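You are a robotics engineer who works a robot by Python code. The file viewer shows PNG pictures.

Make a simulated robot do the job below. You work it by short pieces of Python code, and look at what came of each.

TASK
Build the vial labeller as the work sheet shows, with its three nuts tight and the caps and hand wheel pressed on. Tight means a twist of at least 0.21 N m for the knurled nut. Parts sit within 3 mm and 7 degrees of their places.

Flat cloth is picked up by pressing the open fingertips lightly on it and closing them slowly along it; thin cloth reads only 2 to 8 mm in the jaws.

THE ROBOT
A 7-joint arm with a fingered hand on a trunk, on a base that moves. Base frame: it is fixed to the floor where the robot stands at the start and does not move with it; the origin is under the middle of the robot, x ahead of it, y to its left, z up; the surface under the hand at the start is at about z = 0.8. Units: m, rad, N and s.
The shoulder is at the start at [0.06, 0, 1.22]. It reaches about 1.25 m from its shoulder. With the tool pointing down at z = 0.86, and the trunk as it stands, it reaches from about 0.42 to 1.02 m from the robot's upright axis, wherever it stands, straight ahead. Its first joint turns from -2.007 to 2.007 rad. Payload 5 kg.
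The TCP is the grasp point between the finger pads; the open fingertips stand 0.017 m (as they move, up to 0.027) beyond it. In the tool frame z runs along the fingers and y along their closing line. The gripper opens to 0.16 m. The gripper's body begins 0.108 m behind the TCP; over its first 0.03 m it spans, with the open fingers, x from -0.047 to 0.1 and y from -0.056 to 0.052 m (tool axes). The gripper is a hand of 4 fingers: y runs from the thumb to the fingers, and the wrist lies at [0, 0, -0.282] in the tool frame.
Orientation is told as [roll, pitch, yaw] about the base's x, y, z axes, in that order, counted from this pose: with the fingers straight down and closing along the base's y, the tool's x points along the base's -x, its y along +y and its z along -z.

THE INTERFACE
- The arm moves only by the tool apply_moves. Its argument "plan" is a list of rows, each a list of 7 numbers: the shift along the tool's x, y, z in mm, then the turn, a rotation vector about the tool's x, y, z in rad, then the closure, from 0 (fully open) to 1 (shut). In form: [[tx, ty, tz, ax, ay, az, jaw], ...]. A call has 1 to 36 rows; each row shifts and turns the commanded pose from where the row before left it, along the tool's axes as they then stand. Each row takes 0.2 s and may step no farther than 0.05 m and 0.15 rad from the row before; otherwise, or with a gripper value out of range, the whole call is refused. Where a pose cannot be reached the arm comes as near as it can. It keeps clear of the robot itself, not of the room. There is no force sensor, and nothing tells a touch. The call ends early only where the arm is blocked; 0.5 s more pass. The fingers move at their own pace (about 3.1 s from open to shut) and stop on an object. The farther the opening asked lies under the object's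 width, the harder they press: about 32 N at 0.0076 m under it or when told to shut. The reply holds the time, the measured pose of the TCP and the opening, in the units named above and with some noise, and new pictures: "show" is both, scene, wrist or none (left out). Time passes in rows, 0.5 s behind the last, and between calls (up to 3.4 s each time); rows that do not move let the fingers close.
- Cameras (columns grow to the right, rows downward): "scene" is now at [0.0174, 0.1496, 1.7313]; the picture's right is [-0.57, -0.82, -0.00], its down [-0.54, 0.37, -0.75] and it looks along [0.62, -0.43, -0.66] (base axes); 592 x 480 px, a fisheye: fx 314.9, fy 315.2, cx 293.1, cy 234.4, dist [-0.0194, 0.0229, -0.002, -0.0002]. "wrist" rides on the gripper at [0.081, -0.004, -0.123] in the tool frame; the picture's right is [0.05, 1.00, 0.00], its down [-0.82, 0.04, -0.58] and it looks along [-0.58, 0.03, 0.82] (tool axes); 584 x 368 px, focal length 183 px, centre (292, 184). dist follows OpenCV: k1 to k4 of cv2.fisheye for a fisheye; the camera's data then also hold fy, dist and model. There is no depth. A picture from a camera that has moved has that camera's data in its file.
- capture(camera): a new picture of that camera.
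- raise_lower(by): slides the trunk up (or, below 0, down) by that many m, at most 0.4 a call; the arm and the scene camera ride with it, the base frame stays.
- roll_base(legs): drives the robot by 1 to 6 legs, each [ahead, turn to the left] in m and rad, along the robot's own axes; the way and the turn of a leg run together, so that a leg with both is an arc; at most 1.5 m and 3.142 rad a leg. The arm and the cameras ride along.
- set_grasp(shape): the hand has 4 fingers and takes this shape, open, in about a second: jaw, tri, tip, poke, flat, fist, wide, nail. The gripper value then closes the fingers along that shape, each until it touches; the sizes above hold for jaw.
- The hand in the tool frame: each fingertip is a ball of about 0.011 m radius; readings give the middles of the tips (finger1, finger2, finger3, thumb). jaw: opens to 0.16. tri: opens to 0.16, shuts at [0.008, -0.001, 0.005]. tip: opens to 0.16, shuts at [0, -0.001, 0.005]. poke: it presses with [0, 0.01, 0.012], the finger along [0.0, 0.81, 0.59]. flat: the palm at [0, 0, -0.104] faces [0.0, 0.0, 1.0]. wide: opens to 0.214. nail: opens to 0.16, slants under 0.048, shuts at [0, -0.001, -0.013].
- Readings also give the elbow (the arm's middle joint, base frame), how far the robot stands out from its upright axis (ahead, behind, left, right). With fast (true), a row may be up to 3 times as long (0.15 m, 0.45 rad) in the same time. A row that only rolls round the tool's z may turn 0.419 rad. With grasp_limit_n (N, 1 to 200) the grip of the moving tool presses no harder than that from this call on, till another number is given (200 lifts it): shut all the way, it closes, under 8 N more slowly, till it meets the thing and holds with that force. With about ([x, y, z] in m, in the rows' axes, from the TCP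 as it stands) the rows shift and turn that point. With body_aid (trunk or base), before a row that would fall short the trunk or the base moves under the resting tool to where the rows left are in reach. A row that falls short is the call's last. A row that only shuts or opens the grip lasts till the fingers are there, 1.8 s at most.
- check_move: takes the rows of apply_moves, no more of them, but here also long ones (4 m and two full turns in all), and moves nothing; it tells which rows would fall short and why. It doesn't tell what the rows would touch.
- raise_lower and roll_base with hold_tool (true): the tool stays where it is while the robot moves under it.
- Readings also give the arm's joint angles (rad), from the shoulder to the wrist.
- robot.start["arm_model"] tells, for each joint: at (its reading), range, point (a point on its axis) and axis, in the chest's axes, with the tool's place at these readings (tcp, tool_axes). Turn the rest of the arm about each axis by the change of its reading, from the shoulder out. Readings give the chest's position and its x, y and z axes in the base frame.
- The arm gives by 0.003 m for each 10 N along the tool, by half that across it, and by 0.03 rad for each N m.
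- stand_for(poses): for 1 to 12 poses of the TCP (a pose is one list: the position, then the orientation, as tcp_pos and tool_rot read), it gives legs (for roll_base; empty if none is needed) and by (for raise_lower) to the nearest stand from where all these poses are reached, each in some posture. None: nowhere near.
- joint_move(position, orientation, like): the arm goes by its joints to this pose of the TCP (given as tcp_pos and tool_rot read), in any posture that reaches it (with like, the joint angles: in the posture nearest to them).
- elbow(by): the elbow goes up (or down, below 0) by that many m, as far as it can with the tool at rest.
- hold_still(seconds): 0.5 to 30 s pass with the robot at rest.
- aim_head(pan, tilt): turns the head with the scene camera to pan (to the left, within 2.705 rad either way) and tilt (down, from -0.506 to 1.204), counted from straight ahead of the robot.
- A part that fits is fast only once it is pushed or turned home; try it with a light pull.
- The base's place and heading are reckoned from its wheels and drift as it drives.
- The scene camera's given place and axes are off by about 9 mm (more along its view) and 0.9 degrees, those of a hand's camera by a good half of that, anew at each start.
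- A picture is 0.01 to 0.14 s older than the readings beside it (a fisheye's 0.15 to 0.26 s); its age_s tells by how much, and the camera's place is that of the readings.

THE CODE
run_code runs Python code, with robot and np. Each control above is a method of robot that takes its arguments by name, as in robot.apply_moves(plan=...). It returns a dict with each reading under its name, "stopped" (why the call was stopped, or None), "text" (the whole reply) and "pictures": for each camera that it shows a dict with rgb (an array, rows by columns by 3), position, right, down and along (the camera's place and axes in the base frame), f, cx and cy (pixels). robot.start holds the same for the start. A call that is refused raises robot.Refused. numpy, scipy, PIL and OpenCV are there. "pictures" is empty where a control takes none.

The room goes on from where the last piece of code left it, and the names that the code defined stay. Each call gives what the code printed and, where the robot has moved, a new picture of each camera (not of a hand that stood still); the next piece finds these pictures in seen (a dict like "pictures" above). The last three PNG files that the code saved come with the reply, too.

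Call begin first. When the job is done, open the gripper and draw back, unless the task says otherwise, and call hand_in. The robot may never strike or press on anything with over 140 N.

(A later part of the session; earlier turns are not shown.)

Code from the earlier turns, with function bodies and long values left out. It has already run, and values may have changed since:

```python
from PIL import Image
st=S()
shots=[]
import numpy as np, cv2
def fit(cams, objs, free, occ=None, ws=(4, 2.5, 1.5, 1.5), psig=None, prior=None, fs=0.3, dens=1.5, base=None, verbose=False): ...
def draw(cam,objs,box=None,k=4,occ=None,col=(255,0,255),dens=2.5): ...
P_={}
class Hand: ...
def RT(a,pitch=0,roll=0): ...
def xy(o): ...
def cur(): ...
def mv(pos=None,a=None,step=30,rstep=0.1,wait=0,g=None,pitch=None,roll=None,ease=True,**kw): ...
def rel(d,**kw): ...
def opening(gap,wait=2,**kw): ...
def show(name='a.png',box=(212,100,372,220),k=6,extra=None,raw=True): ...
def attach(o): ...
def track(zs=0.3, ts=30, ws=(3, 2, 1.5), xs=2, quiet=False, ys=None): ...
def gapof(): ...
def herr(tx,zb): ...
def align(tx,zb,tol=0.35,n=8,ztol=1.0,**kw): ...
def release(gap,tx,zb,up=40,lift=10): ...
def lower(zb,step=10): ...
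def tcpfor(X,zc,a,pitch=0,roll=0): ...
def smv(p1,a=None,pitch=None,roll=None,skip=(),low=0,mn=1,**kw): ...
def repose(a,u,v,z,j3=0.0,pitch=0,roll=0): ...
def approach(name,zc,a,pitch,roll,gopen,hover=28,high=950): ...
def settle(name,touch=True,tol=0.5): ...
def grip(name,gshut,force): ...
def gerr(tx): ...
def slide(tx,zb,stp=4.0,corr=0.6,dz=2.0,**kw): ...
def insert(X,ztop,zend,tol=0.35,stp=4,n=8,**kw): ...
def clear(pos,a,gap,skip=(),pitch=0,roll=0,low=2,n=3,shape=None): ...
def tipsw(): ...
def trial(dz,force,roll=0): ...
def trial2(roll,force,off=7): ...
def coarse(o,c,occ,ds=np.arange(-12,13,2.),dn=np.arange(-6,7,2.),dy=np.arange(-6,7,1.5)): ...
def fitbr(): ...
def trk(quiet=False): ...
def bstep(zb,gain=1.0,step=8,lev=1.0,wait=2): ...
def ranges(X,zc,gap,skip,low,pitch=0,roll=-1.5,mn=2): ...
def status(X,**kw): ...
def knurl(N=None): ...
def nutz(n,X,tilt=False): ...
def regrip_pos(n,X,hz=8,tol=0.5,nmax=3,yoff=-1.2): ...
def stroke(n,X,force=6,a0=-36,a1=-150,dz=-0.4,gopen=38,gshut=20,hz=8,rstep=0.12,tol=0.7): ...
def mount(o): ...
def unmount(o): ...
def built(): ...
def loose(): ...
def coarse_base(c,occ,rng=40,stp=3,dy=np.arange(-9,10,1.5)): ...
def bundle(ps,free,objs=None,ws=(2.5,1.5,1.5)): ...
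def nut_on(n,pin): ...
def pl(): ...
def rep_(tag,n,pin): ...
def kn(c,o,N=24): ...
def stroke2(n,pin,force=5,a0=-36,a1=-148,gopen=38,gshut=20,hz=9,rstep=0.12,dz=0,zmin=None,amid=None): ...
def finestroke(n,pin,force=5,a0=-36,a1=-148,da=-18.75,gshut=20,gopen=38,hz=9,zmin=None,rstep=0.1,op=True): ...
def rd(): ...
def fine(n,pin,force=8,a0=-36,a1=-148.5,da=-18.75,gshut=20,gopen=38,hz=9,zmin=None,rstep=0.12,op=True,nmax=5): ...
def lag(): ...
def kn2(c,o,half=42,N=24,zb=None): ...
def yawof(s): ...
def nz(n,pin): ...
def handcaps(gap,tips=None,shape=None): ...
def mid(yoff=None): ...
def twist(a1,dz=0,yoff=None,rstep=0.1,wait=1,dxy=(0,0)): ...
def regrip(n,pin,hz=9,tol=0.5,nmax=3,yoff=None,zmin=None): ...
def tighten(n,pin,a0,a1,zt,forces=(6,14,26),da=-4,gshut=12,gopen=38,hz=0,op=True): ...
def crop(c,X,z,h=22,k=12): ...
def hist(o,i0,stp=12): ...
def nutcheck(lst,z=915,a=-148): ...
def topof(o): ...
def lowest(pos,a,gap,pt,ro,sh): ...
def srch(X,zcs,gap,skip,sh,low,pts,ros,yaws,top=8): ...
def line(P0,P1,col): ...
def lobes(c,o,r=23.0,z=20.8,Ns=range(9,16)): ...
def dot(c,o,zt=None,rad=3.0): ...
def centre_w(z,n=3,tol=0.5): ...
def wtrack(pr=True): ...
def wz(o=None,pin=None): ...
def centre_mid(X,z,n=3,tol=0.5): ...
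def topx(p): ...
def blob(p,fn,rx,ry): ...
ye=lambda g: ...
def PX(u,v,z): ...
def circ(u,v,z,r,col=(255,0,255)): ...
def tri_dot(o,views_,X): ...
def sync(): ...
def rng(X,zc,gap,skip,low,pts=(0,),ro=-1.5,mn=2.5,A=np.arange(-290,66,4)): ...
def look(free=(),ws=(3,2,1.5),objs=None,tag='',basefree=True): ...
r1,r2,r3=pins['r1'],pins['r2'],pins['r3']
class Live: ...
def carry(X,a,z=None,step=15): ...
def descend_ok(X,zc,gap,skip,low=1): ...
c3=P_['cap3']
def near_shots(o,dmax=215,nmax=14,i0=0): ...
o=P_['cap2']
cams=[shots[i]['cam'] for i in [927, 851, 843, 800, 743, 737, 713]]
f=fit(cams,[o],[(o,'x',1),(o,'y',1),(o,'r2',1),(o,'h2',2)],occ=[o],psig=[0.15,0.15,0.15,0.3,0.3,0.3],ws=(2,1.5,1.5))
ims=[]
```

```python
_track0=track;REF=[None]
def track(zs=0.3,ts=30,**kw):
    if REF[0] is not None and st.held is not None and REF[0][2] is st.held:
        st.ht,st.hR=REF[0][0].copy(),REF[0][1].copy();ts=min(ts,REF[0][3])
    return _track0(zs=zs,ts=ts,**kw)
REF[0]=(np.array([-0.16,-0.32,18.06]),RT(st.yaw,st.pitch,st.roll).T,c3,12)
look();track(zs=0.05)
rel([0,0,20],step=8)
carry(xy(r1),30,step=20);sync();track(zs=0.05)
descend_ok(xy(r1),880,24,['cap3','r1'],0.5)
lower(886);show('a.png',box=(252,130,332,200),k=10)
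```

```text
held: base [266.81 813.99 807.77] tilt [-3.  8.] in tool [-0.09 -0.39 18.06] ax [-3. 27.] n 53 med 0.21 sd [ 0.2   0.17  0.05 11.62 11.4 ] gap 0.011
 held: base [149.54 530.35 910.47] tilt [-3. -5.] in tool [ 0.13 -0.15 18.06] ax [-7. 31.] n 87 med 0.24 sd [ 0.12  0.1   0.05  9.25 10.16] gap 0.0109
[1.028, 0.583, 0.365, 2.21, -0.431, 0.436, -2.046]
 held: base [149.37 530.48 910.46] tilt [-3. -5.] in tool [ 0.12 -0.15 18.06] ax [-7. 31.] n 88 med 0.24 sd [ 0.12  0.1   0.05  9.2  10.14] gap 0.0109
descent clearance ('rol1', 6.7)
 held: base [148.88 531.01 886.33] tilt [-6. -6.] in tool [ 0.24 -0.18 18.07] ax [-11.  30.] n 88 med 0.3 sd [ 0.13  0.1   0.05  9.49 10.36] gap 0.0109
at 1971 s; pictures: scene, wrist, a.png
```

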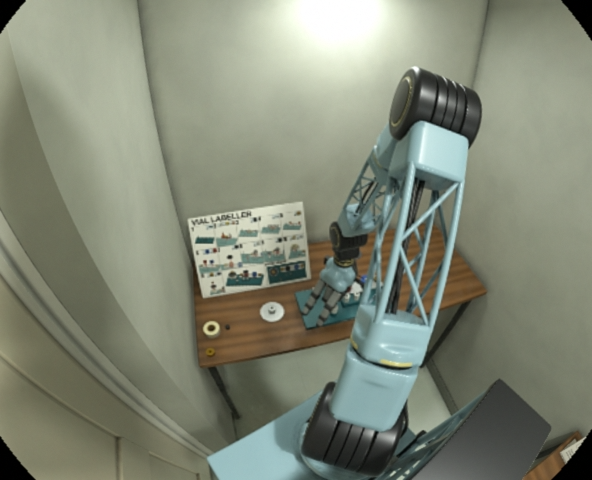

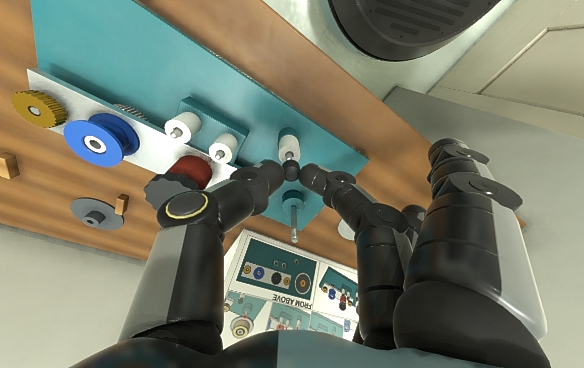

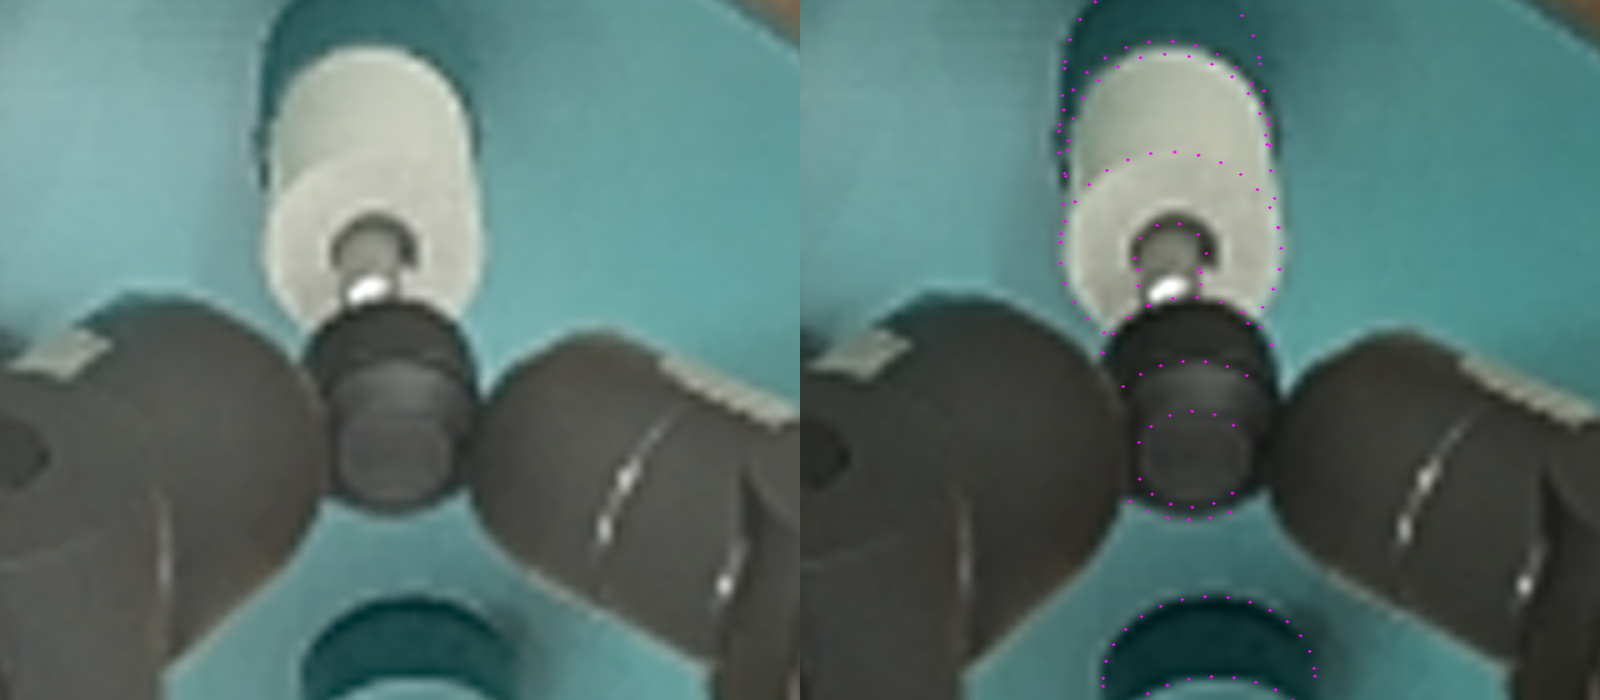

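```python
def capdown(pin,rol,zmin=866):
    X=Live(pin);rel([*herr(X,0)[:2],0],wait=2)
    look([(rol,'x',0.5),(rol,'y',0.5)]);track(zs=0.05,quiet=True);print('roller off',(xy(rol)-xy(pin)).round(2))
    lower(878.5,step=4);align(X,878.5,tol=0.35,n=10)
    d0=(cur()-st.t)[2];h0=st.ht.copy();g0=gapof();ims=[]
    for i in range(12):
        e=herr(X,0);ge=gerr(X);c=e[:2] if st.hobj.p['z']>873 else ge
        rel([*(np.clip(c,-1,1)*0.5),-1.4],wait=2,step=5);look();o=track(zs=0.05,quiet=True);dz=(cur()-st.t)[2]-d0
        print(' z',o.p['z'].round(2),'err',herr(X,0)[:2].round(2),'tilt',np.round([o.p['tx'],o.p['ty']]),'in tool',st.ht.round(2),'gap',round(gapof(),1),'dz',round(dz,1))
        ims.append(cv2.resize(st.c.rgb[145:195,272:310],None,fx=5,fy=5,interpolation=cv2.INTER_CUBIC))
        if np.linalg.norm(st.ht-h0)>0.9 or abs(gapof()-g0)>1.5 or dz<-1.7 or o.p['z']<zmin: break
    Image.fromarray(np.clip((np.hstack(ims)/255.)**0.6*255,0,255).astype(np.uint8)).save('b.png');show('a.png',box=(252,130,332,200),k=10)
capdown(r1,P_['rol1'],zmin=867.5)
```

```text
roller off [-0.15 -0.95]
 held: base [151.3  529.66 878.66] tilt [-6. -7.] in tool [ 0.26 -0.2  18.06] ax [-11.  31.] n 88 med 0.33 sd [ 0.13  0.1   0.05  9.52 10.29] gap 0.0109
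 align err [ 0.12  0.68 -0.13] tilt [-5. -7.] in tool [ 0.25 -0.21 18.06] gap 10.9 D [ 0.4 -0.2  0.8  2.8 -1.6  0.2]
 align err [ 0.11  0.59 -0.01] tilt [-6. -7.] in tool [ 0.26 -0.2  18.06] gap 10.9 D [ 0.4 -0.2  0.8  2.8 -1.7 -0.1]
 align err [-0.22 -0.53  0.13] tilt [-6. -6.] in tool [ 0.21 -0.2  18.07] gap 10.9 D [ 0.  -0.5  0.8  2.6 -1.9  0.2]
 align err [-0.35 -0.66  0.3 ] tilt [-5. -7.] in tool [ 0.24 -0.18 18.07] gap 10.9 D [ 0.  -0.5  0.7  2.3 -1.8  0.3]
 align err [-0.4  -0.73 -0.57] tilt [-5. -7.] in tool [ 0.21 -0.18 18.07] gap 10.9 D [ 0.4  0.  -0.3  2.  -1.9  0.1]
 align err [-0.33  0.11 -0.54] tilt [-5. -6.] in tool [ 0.22 -0.2  18.07] gap 10.9 D [-0.1 -0.2 -0.2  2.1 -1.2 -0. ]
 z 877.31 err [-0.08  0.02] tilt [-4. -6.] in tool [ 0.28 -0.19 18.06] gap 10.9 dz 0.3
 z 876.2 err [0.17 0.86] tilt [-6. -5.] in tool [ 0.35 -0.2  18.06] gap 10.9 dz 0.0
 z 873.92 err [-0.2   0.29] tilt [-12.  -8.] in tool [ 0.75 -0.22 18.06] gap 10.9 dz 0.9
 z 872.7 err [-0.4   0.36] tilt [-13. -10.] in tool [ 0.84 -0.15 18.06] gap 10.9 dz 0.7
 z 871.65 err [0.1  0.35] tilt [-24. -12.] in tool [ 1.13 -0.21 18.05] gap 11.3 dz 0.4
at 1979 s; pictures: scene, wrist, b.png, a.png
```

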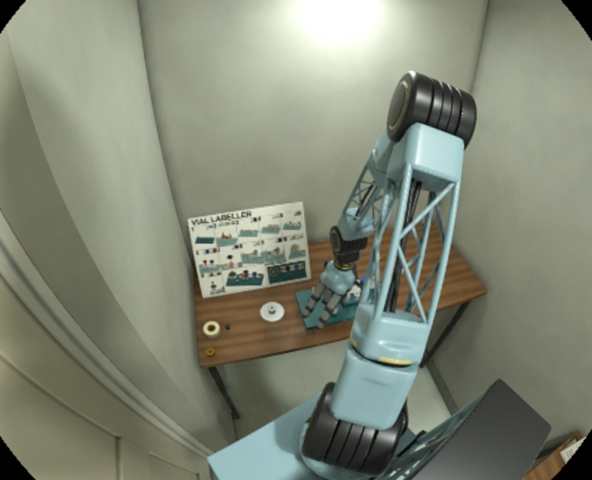

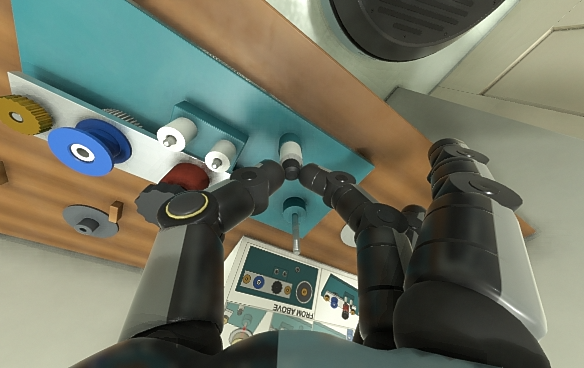

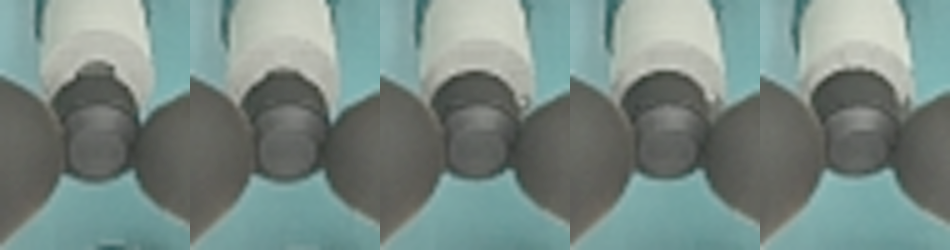

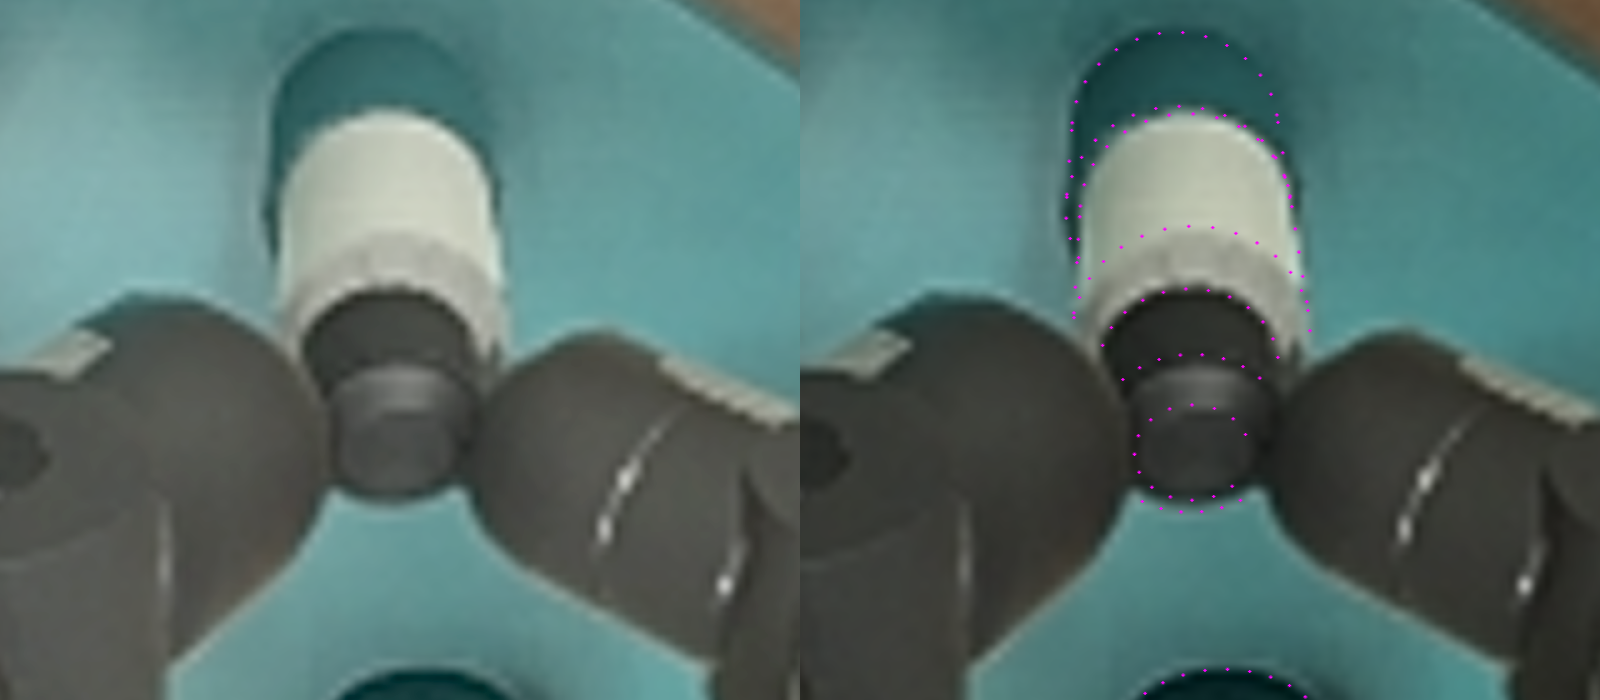

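```python
REF[0]=(REF[0][0],REF[0][1],c3,150);X=Live(r1);ims=[]
def cst(tag=''):
    look();o=track(zs=0.05,ts=150,quiet=True,xs=0.5);print(tag,' z',o.p['z'].round(2),'err',herr(X,0)[:2].round(2),'gerr',gerr(X).round(2),'tilt',np.round([o.p['tx'],o.p['ty']]),'in tool',st.ht.round(2),'ax',(st.hR[:2,2]*1000).round(),'gap',round(gapof(),1),'dz',round((cur()-st.t)[2],1))
    ims.append(cv2.resize(st.c.rgb[145:195,272:310],None,fx=7,fy=7,interpolation=cv2.INTER_CUBIC))
cst()
for i in range(3):
    g=gerr(X)
    if np.linalg.norm(g)<0.4: break
    rel([*(g*0.7),0],wait=2);cst()
Image.fromarray(np.clip((np.hstack(ims)/255.)**0.6*255,0,255).astype(np.uint8)).save('b.png');show('a.png',box=(252,130,332,200),k=10)
```

```text
z 871.81 err [-0.52  1.18] gerr [ 0.92 -0.44] tilt [-125. -111.] in tool [ 2.14 -0.34 17.88] ax [-164.   63.] gap 11.3 dz -0.4
  z 871.75 err [-0.59  1.25] gerr [ 0.81 -0.5 ] tilt [-135. -108.] in tool [ 2.31 -0.31 17.86] ax [-172.   56.] gap 11.3 dz -0.4
  z 871.33 err [-1.03  1.  ] gerr [-0.03 -0.23] tilt [-94. -77.] in tool [ 1.68 -0.11 17.97] ax [-123.   48.] gap 11.3 dz -0.0
at 1981 s; pictures: scene, wrist, b.png, a.png
```

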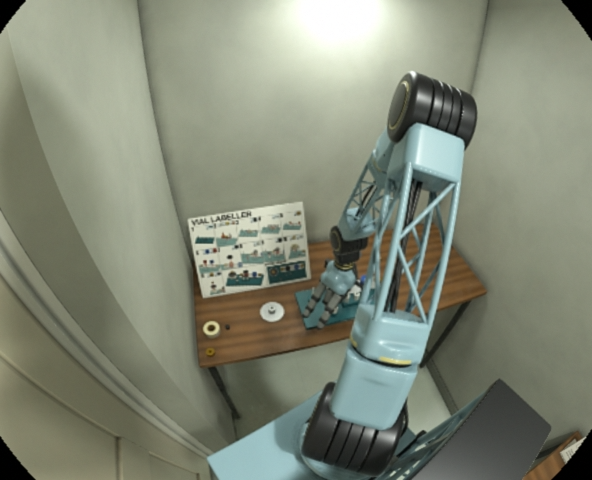

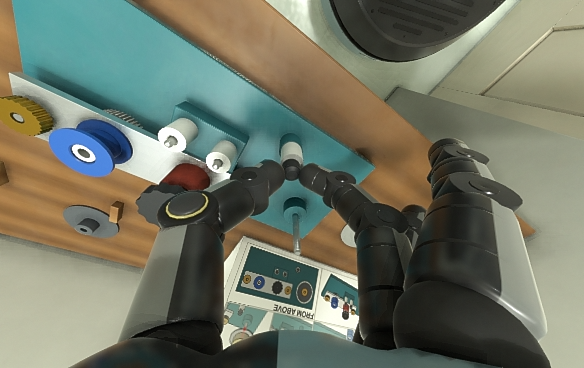

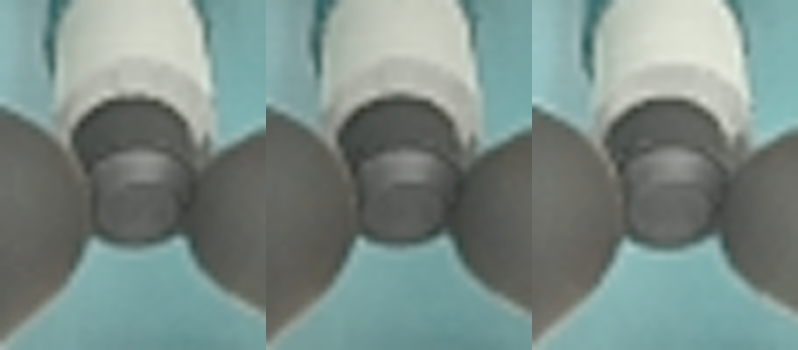

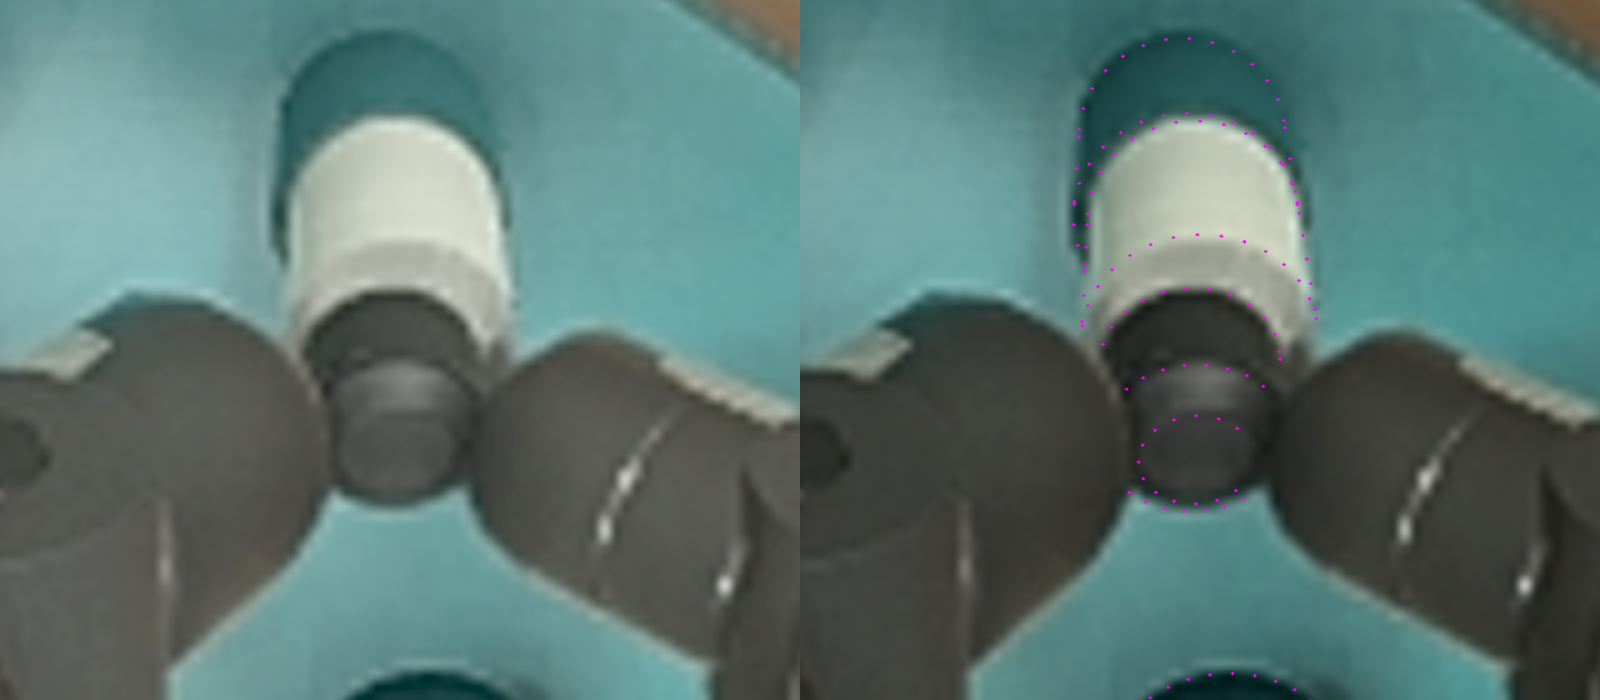

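```python
ims=[];d0=(cur()-st.t)[2]
for i in range(5):
    g=gerr(X)+[0,-0.3];rel([*(np.clip(g,-1,1)*0.5),-1.2],wait=2);cst()
    if (cur()-st.t)[2]<d0-1.5 or st.hobj.p['z']<867.8 or abs(st.hR[0,2])>0.3: break
Image.fromarray(np.clip((np.hstack(ims)/255.)**0.6*255,0,255).astype(np.uint8)).save('b.png');show('a.png',box=(252,130,332,200),k=10)
```

```text
z 870.45 err [-1.02  1.49] gerr [-0.05  0.65] tilt [-64. -75.] in tool [ 1.34 -0.33 18.  ] ax [-95.  61.] gap 11.3 dz -0.4
  z 869.07 err [-1.01  1.4 ] gerr [-0.07  0.74] tilt [-51. -72.] in tool [ 1.23 -0.29 18.01] ax [-84.  65.] gap 11.3 dz -0.2
  z 868.39 err [-0.68  0.98] gerr [-0.39  0.49] tilt [-37. -23.] in tool [ 0.64  0.03 18.06] ax [-47.  29.] gap 11.4 dz -0.8
  z 867.96 err [-0.12  0.69] gerr [0.14 0.17] tilt [-40. -20.] in tool [ 0.45  0.06 18.06] ax [-48.  25.] gap 11.1 dz -1.6
at 1984 s; pictures: scene, wrist, b.png, a.png
```

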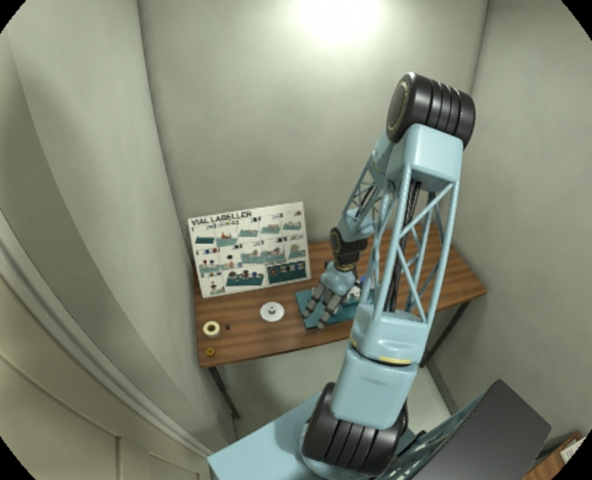

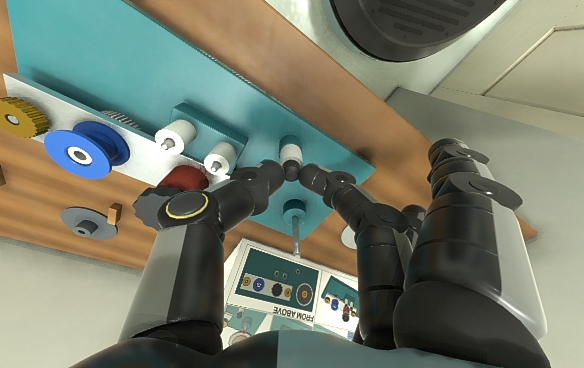

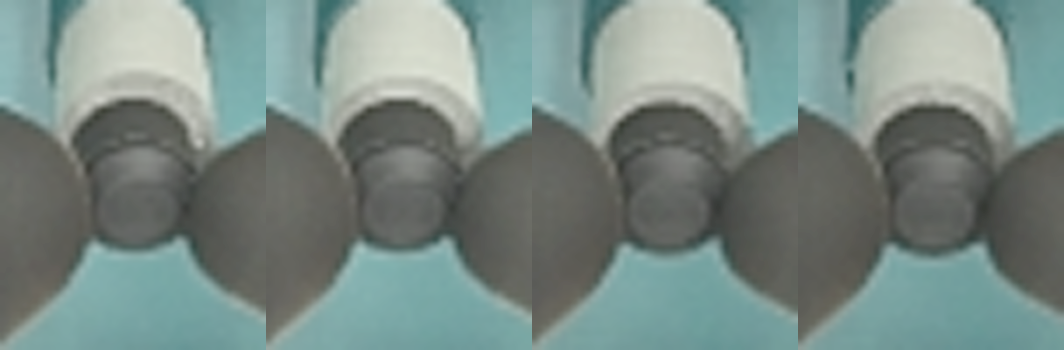

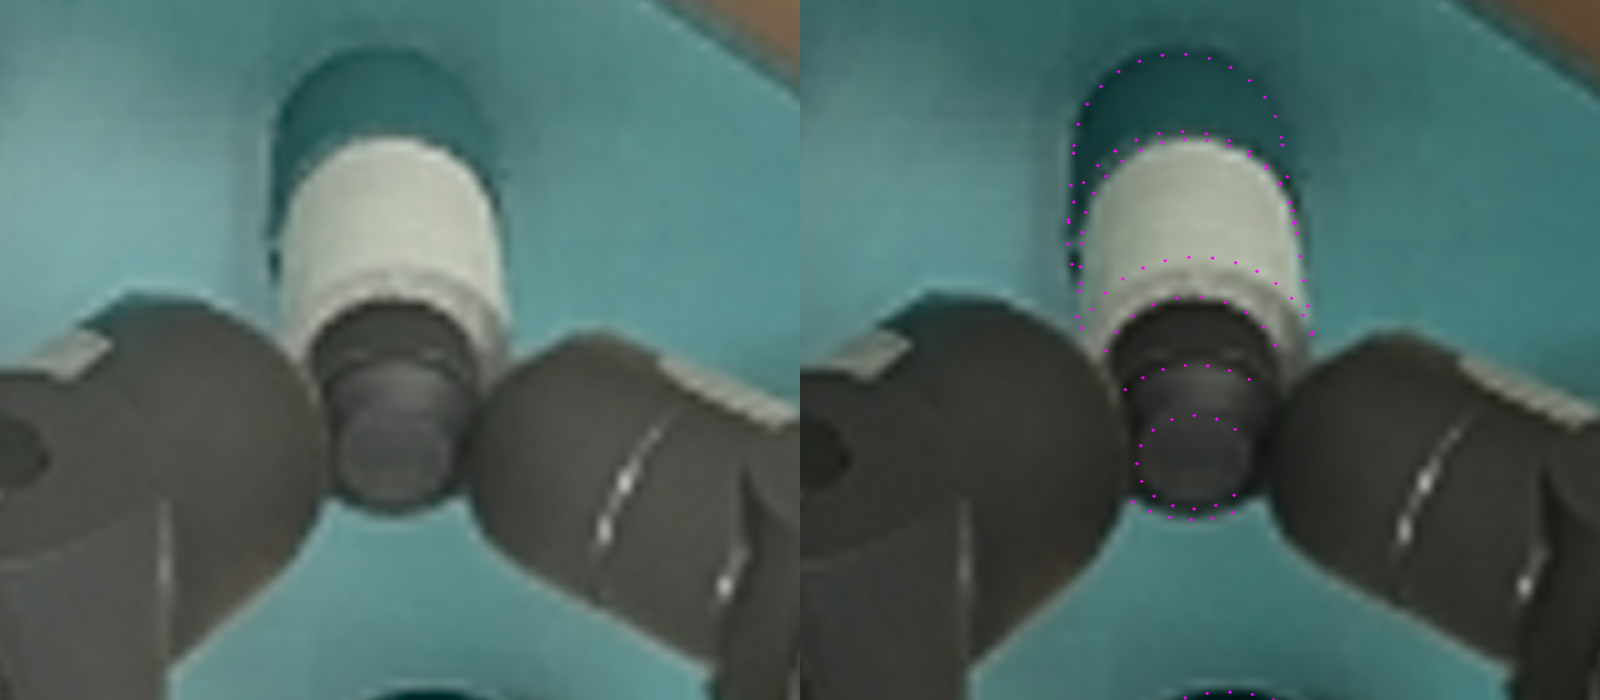

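```python
def capz(o,pin,n=2,free=False):
    o.p.update(x=pin.p['x'],y=pin.p['y'],tx=0,ty=0);out=[]
    for i in range(n): look([(o,'z',2)]);out.append(round(o.pose()[1][2],2))
    return out
def press_cap(o,pin,over=12,a=None):
    X=xy(pin);ztop=o.pose()[1][2]+13.3
    smv(tcpfor(X,ztop+22,a or st.yaw),a=a,roll=0,pitch=0,wait=0,skip=[o.name]);opening(0,wait=3,grasp_limit_n=200);sync()
    print('centre',centre_mid(X,ztop+13,n=4).round(2));sync()
    for d in (-5,)+(-3,)*int(round((over-1)/3)):
        rel([0,0,d],step=3,wait=3);look();print('  mid',(mid()-np.r_[xy(pin),ztop]).round(1),'dz',round((cur()-st.t)[2],1),'tips',(np.array(st.r['fingertips'])*1000).round(1)[[1,3],1:].ravel(),pl())
        if np.linalg.norm(mid()[:2]-xy(pin))>2.5: print('slid');break
    show('b.png',box=(242,110,342,200),k=8)
    rel([0,0,ztop+19-cur()[2]+5],step=5,wait=0);opening(26,wait=2);sync()
rel([0,0,1],wait=0)
o=release(24,xy(r1),868.3,up=18,lift=5);mount(o);REF[0]=None;print('before',capz(c3,r1));sync()
press_cap(c3,r1)
print('after',capz(c3,r1));show('a.png',box=(252,120,332,190),k=10)
```

```text
before [np.float64(866.87), np.float64(866.89)]
centre [-0.52  0.29  0.11]
  mid [-0.2 -0.6  9.5] dz -1.6 tips [10.3  5.9 -9.3  3.9] plate [215.2 580.7] -6.0 q 0.27
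  mid [ 0.3 -0.1  8.5] dz -3.6 tips [10.3  5.9 -8.   3.4] plate [215.2 580.8] -6.2 q 0.27
  mid [1.  0.3 8. ] dz -6.1 tips [10.3  5.9 -8.   3.4] plate [215.3 581. ] -6.3 q 0.27
  mid [1.2 0.4 7.5] dz -8.5 tips [11.4  6.  -7.   2. ] plate [215.5 581.2] -6.2 q 0.29
  mid [1.  0.3 7.2] dz -11.3 tips [11.4  6.  -8.3  1.8] plate [215.5 581.2] -6.1 q 0.28
after [np.float64(866.87), np.float64(866.89)]
at 2002 s; pictures: scene, wrist, b.png, a.png
```

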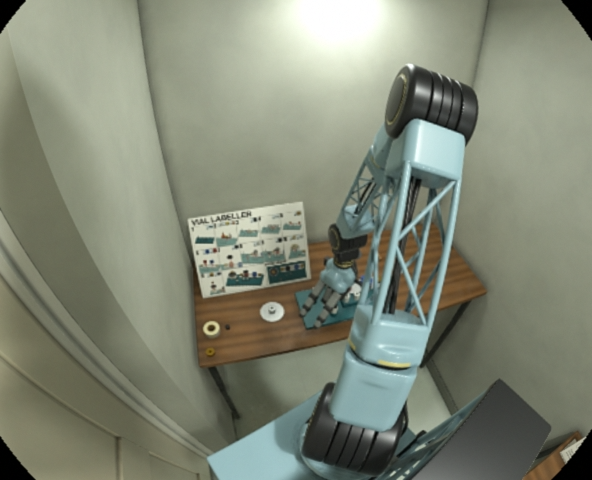

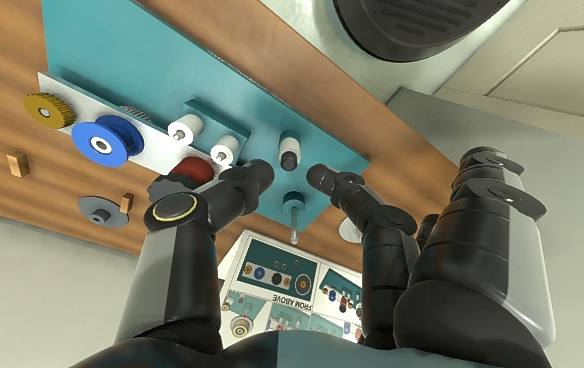

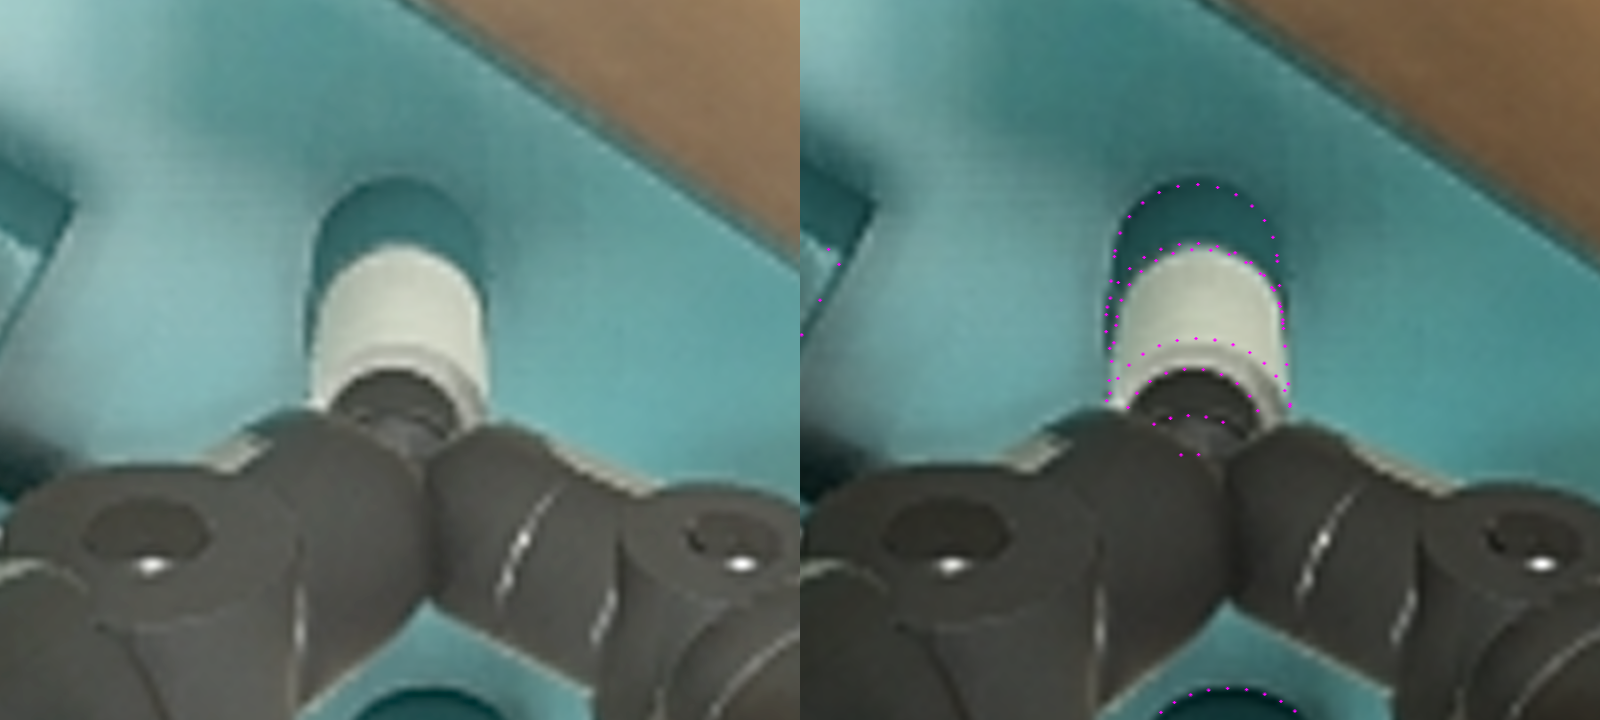

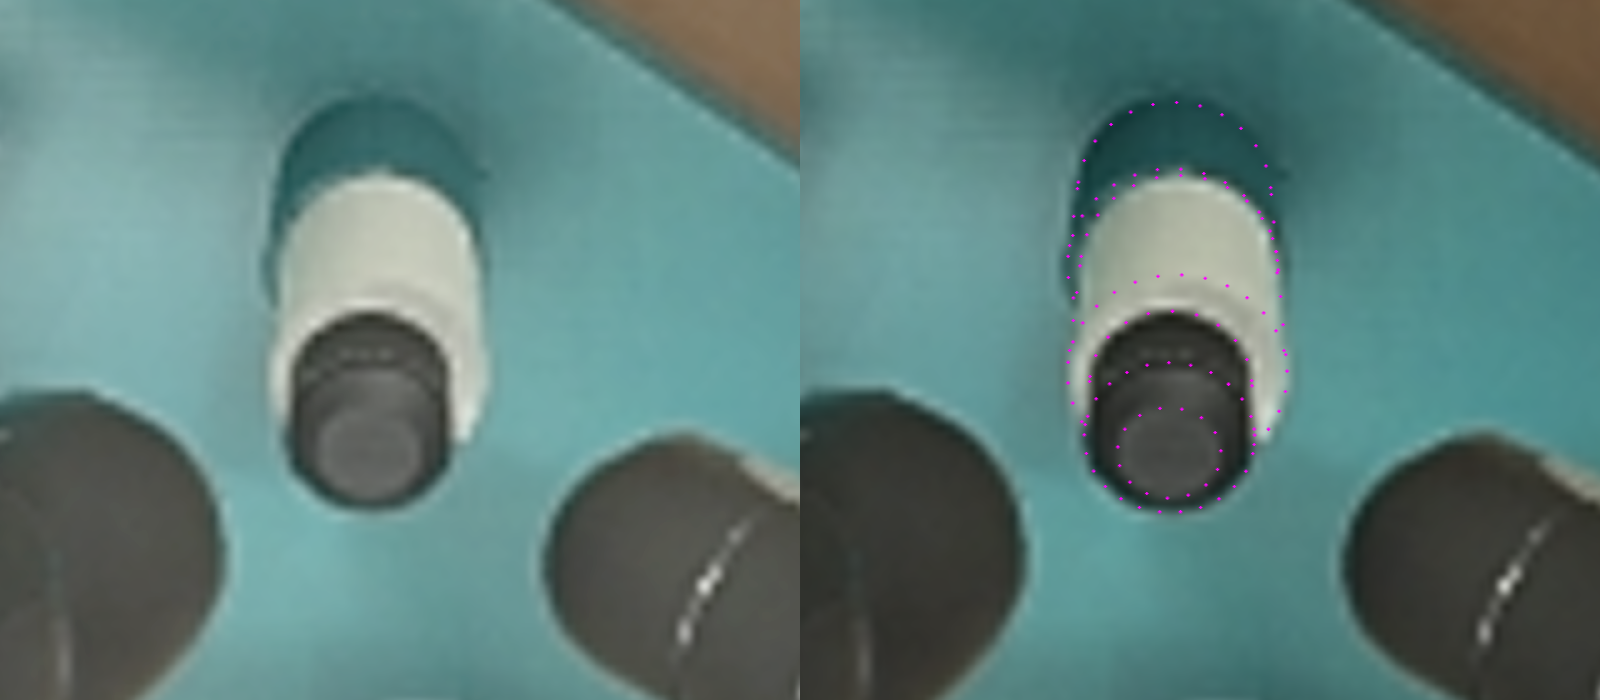

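```python
def pull_cap(o,pin,force=5,n=4,stp=1.2):
    z0=o.pose()[1][2];X=xy(pin)
    mv(roll=-1.5,wait=0);sync();centre_mid(X,z0+18,n=2);print('centre',centre_mid(X,z0+10.5,n=4).round(2))
    opening(6,wait=4,grasp_limit_n=force);sync();t0=st.t[2];ims=[];print(' gap',gapof(),capz(o,pin,1))
    for i in range(n+1):
        if i: rel([0,0,stp],wait=2)
        zc=capz(o,pin,1);ims.append(cv2.resize(st.c.rgb[140:195,272:310],None,fx=7,fy=7,interpolation=cv2.INTER_CUBIC))
        print('  hand up',round(st.t[2]-t0,1),'dz',round((cur()-st.t)[2],1),'cap z',zc,'gap',gapof(),pl())
        if (cur()-st.t)[2]>1.8: break
    Image.fromarray(np.clip((np.hstack(ims)/255.)**0.6*255,0,255).astype(np.uint8)).save('b.png')
pull_cap(c3,r1)
```

```text
centre [ 0.21 -0.75 -0.06]
 gap 11.9 [np.float64(866.94)]
  hand up 0.0 dz -0.0 cap z [np.float64(866.97)] gap 11.9 plate [215.6 580.4] -4.9 q 0.29
  hand up 0.8 dz 0.4 cap z [np.float64(867.27)] gap 11.2 plate [215.4 580.3] -4.9 q 0.28
  hand up 1.2 dz 1.2 cap z [np.float64(867.28)] gap 11.2 plate [215.4 580.3] -5.0 q 0.29
  hand up 3.1 dz 0.5 cap z [np.float64(867.07)] gap 11.0 plate [215.6 580.3] -5.1 q 0.28
  hand up 4.3 dz 0.5 cap z [np.float64(866.96)] gap 10.9 plate [215.6 580.4] -5.4 q 0.30
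at 2012 s; pictures: scene, wrist, b.png
```

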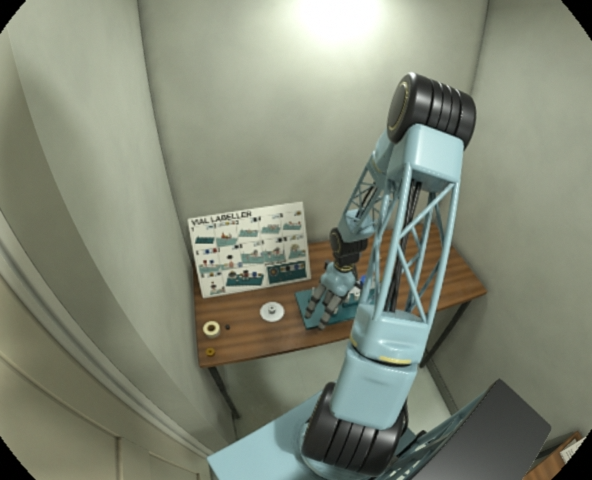

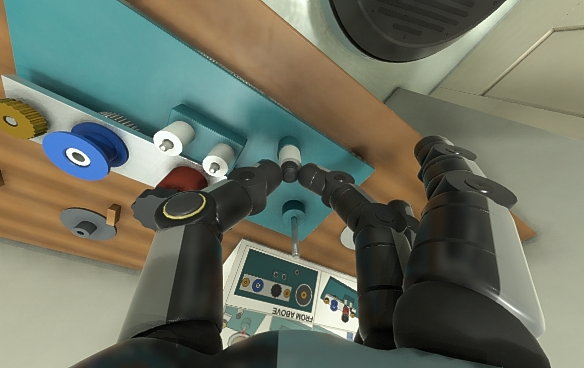

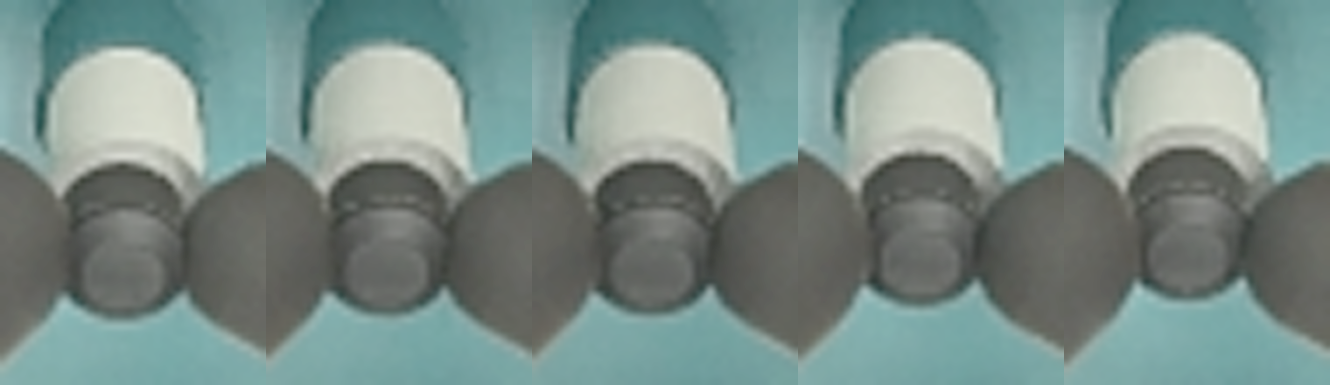

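```python
opening(26,wait=2);rel([0,0,15],step=8);sync();smv([*cur()[:2],955],step=20)
smv([220,640,960],a=-144,step=25)
c2=P_['cap2']
def pick_cap(name,a,pt=0):
    o=P_[name];approach(name,813.6,a,pt,-1.5,25,hover=22);sync();settle(name,True)
    r=opening(6,wait=4,grasp_limit_n=3.5);look([(o,'x',2),(o,'y',2)]);attach(o);REF[0]=(st.ht.copy(),st.hR.copy(),o,12);print(' gap',gapof(),st.ht.round(2))
    ims=[cv2.resize(st.c.rgb[150:195,270:312],None,fx=10,fy=10,interpolation=cv2.INTER_CUBIC)]
    for dz in (5,1): rel([0,0,dz],step=2.5,wait=6);look();track(zs=0.05);ims.append(cv2.resize(st.c.rgb[150:195,270:312],None,fx=10,fy=10,interpolation=cv2.INTER_CUBIC))
    Image.fromarray(np.clip((np.hstack(ims)/255.)**0.55*255,0,255).astype(np.uint8)).save('a.png')
pick_cap('cap2',-144)
```

```text
clear [('plate', 8.4), ('sheet', 10.7), ('table', 16.5)]
 centre err [-2.    1.32  0.56] D [ 0.5 -0.4  1.4  0.8 -0.4 -1.1] n 1147 part [160.07 696.39]
 centre err [-0.38 -0.23 -0.28] D [ 0.4 -1.   0.6  1.7  0.  -0.9] n 1126 part [160.13 696.38]
 centre err [-0.59 -0.32 -0.76] D [-0.2 -1.   0.8  0.7 -0.4 -0.1] n 1156 part [160.04 696.37]
 centre err [ 0.34 -0.66  0.31] D [ 0.3 -0.9  0.4  1.4 -0.5 -0.2] n 1126 part [159.97 696.32]
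 centre err [-0.46  0.41 -0.47] D [ 0.7 -1.4  0.3  1.2 -0.9  0.4] n 1130 part [159.91 696.28]
 before closing: mid [160.2  695.49 814.6 ] [159.82 696.26] cmd-true [ 0.1  0.2 -2.7]
 gap 11.6 [ 0.79 -1.4  18.34]
 held: base [158.56 695.89 803.97] tilt [ 6. -7.] in tool [ 1.07 -1.38 18.34] ax [ 4. 14.] n 69 med 0.14 sd [ 0.11  0.11  0.05 10.56 10.54] gap 0.0105
 held: base [158.62 696.01 805.78] tilt [ 8. -9.] in tool [ 1.11 -1.28 18.34] ax [ 4. 11.] n 78 med 0.19 sd [ 0.1   0.1   0.05 10.34 10.42] gap 0.0105
at 2039 s; pictures: scene, wrist, a.png
```

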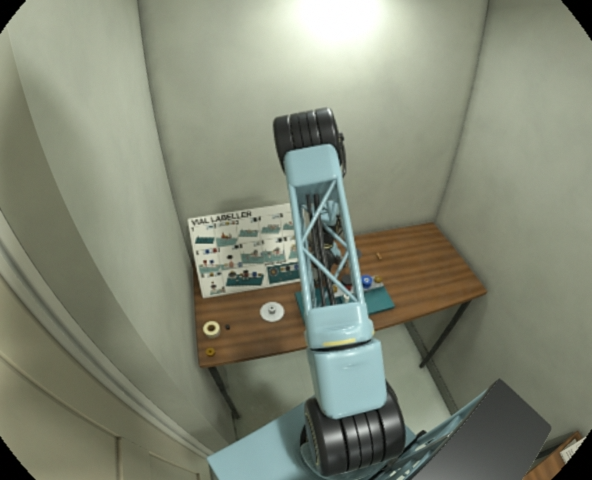

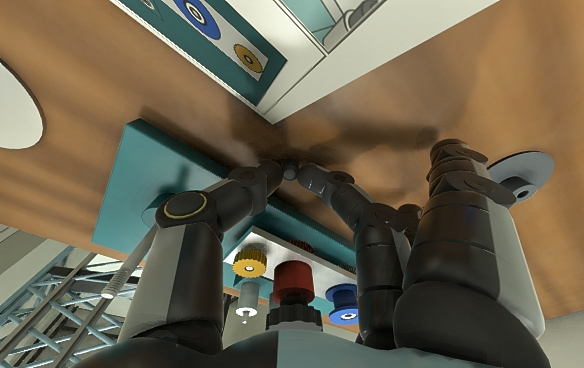

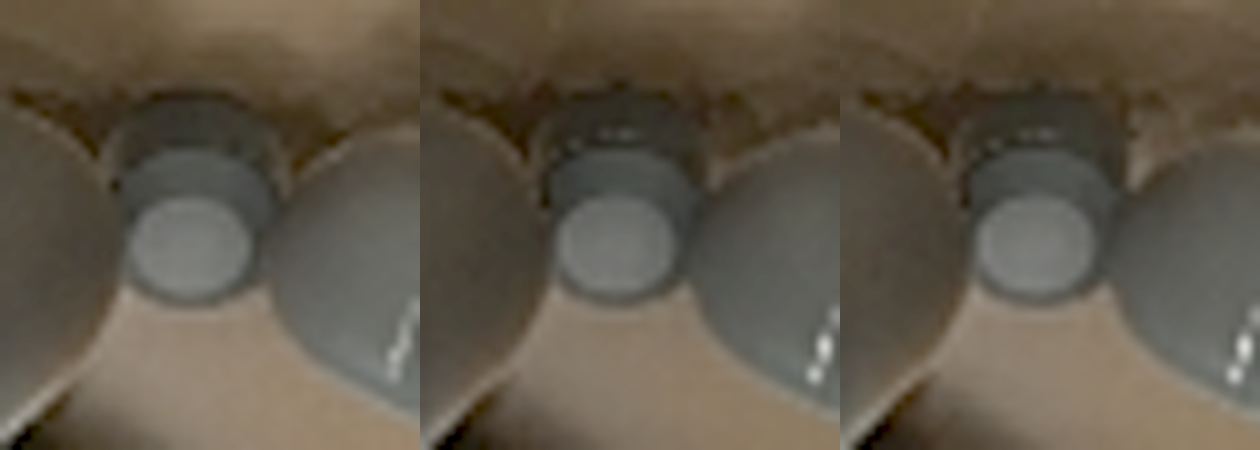

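```python
def capdown(pin,rol,zmin=867.3):
    X=Live(pin);rel([*herr(X,0)[:2],0],wait=2)
    look([(rol,'x',0.5),(rol,'y',0.5)]);track(zs=0.05,quiet=True);print('roller off',(xy(rol)-xy(pin)).round(2))
    lower(878.5,step=4);align(X,878.5,tol=0.35,n=10)
    d0=(cur()-st.t)[2];g0=gapof();ims=[];H=st.ht.copy();HR=st.hR.copy();REF[0]=(H,HR,st.held,150)
    for i in range(12):
        gp=st.t+st.Rt@(H+HR[:,2]*11);c=xy(pin)-gp[:2]
        rel([*(np.clip(c,-1,1)*0.5),-1.3],wait=2,step=5);look();o=track(zs=0.05,ts=150,xs=0.5,quiet=True);dz=(cur()-st.t)[2]-d0;gp=st.t+st.Rt@(H+HR[:,2]*11)
        print(' z',o.p['z'].round(2),'err',herr(X,0)[:2].round(2),'grip err',(xy(pin)-gp[:2]).round(2),'in tool',st.ht.round(2),'ax',(st.hR[:2,2]*1000).round(),'gap',round(gapof(),1),'dz',round(dz,1))
        ims.append(cv2.resize(st.c.rgb[145:195,272:310],None,fx=5,fy=5,interpolation=cv2.INTER_CUBIC))
        if np.abs(st.hR[:2,2]-HR[:2,2]).max()>0.25 or abs(gapof()-g0)>1.5 or dz<-1.6 or o.p['z']<zmin: break
    Image.fromarray(np.clip((np.hstack(ims)/255.)**0.6*255,0,255).astype(np.uint8)).save('b.png');show('a.png',box=(252,130,332,200),k=10)
rel([0,0,20],step=8);smv(cur()+[25,-15,95],step=15,low=0.5)
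carry(xy(r2),-236,step=20);sync();track(zs=0.05)
descend_ok(xy(r2),878,24,['cap2','r2'],0.5)
lower(886);capdown(r2,P_['rol2'])
```

```text
held: base [206.26 560.99 909.03] tilt [-12.   5.] in tool [ 1.19 -0.86 18.35] ax [ 7. 17.] n 72 med 0.14 sd [ 0.13  0.15  0.05 11.34 10.76] gap 0.0105
[0.18, 0.752, -0.733, 2.093, 0.838, 0.635, 1.417]
 held: base [206.14 561.21 909.05] tilt [-11.   6.] in tool [ 1.19 -0.86 18.35] ax [ 7. 17.] n 71 med 0.15 sd [ 0.13  0.15  0.05 11.38 10.77] gap 0.0105
descent clearance ('rol2', 5.7)
 held: base [206.83 560.11 886.42] tilt [-12.   4.] in tool [ 1.24 -0.9  18.35] ax [ 8. 16.] n 71 med 0.2 sd [ 0.13  0.15  0.05 11.38 10.71] gap 0.0105
roller off [-0.42  0.49]
 held: base [206.76 562.78 878.99] tilt [-12.   1.] in tool [ 1.38 -0.87 18.35] ax [ 5. 14.] n 74 med 0.41 sd [ 0.14  0.15  0.05 11.27 10.57] gap 0.0105
 align err [ 0.09 -0.97 -0.49] tilt [-12.   1.] in tool [ 1.4  -0.85 18.35] gap 10.5 D [ 0.1  0.1  0.3  1.5  0.2 -0. ]
 align err [ 0.41 -0.09 -0.38] tilt [-13.   3.] in tool [ 1.29 -0.91 18.35] gap 10.5 D [-0.4 -0.3 -0.4  0.5  0.2  0.8]
 align err [-0.73  0.21  0.24] tilt [-11.   2.] in tool [ 1.33 -0.89 18.35] gap 10.5 D [ 0.1  0.4  0.4  2.6 -0.3  0.5]
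 align err [ 0.29 -0.43  0.52] tilt [-13.   3.] in tool [ 1.31 -0.94 18.35] gap 10.5 D [ 0.2 -0.1  0.3  1.5  0.5 -0.1]
 align err [ 0.34 -0.41  0.5 ] tilt [-13.   3.] in tool [ 1.29 -0.95 18.35] gap 10.5 D [ 0.1 -0.1  0.3  1.6  0.5 -0.1]
 align err [ 0.5   0.53 -0.31] tilt [-12.   2.] in tool [ 1.25 -0.89 18.35] gap 10.5 D [-0.2  0.1 -0.1  0.8 -0.5 -0.1]
 align err [ 0.11 -0.59 -0.38] tilt [-12.   2.] in tool [ 1.37 -0.94 18.35] gap 10.5 D [-0.3 -0.   0.7  0.3  0.1  0.1]
 align err [ 0.13 -0.54 -0.35] tilt [-12.   3.] in tool [ 1.38 -0.94 18.35] gap 10.5 D [-0.2 -0.1  0.7  0.3  0.2  0. ]
 align err [-0.55  0.7  -0.17] tilt [-12.   3.] in tool [ 1.36 -0.9  18.35] gap 10.5 D [ 0.4  0.1  0.8  1.8 -0.2  0.4]
 align err [-0.98 -0.64 -0.05] tilt [-11.   1.] in tool [ 1.42 -0.93 18.35] gap 10.5 D [ 0.1  0.1  0.8  1.5 -0.2  0.1]
 z 876.79 err [-0.08  0.69] grip err [-0.15  0.45] in tool [ 1.32 -0.87 18.34] ax [ 17. -11.] gap 10.5 dz 0.5
 z 875.7 err [-0.15  0.5 ] grip err [-0.1   0.33] in tool [ 1.46 -0.86 18.34] ax [ 9. -9.] gap 10.5 dz 0.3
 z 874.55 err [-0.25  0.34] grip err [-0.18  0.08] in tool [ 1.43 -0.78 18.34] ax [ 12. -22.] gap 10.5 dz 0.1
 z 873.3 err [-0.14  0.25] grip err [-0.12 -0.13] in tool [ 1.32 -0.71 18.34] ax [ 21. -24.] gap 10.5 dz 0.1
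 z 872.18 err [-0.74  0.31] grip err [0.1  0.76] in tool [ 2.45 -0.92 18.26] ax [-114.   28.] gap 10.5 dz -0.0
 z 870.52 err [-0.17  0.37] grip err [-0.18 -0.01] in tool [ 1.29 -0.7  18.33] ax [ 26. -33.] gap 10.4 dz 0.3
 z 869.46 err [-0.15  0.12] grip err [-0.2  -0.25] in tool [ 1.27 -0.76 18.33] ax [ 26. -28.] gap 10.4 dz 0.0
 z 867.89 err [-0.04  0.05] grip err [ 0.11 -0.31] in tool [ 1.43 -0.64 18.35] ax [  5. -16.] gap 10.4 dz 0.3
 z 867.13 err [0.4  0.23] grip err [0.21 0.06] in tool [ 1.26 -0.98 18.34] ax [20. 21.] gap 10.5 dz -0.3
at 2063 s; pictures: scene, wrist, b.png, a.png
```

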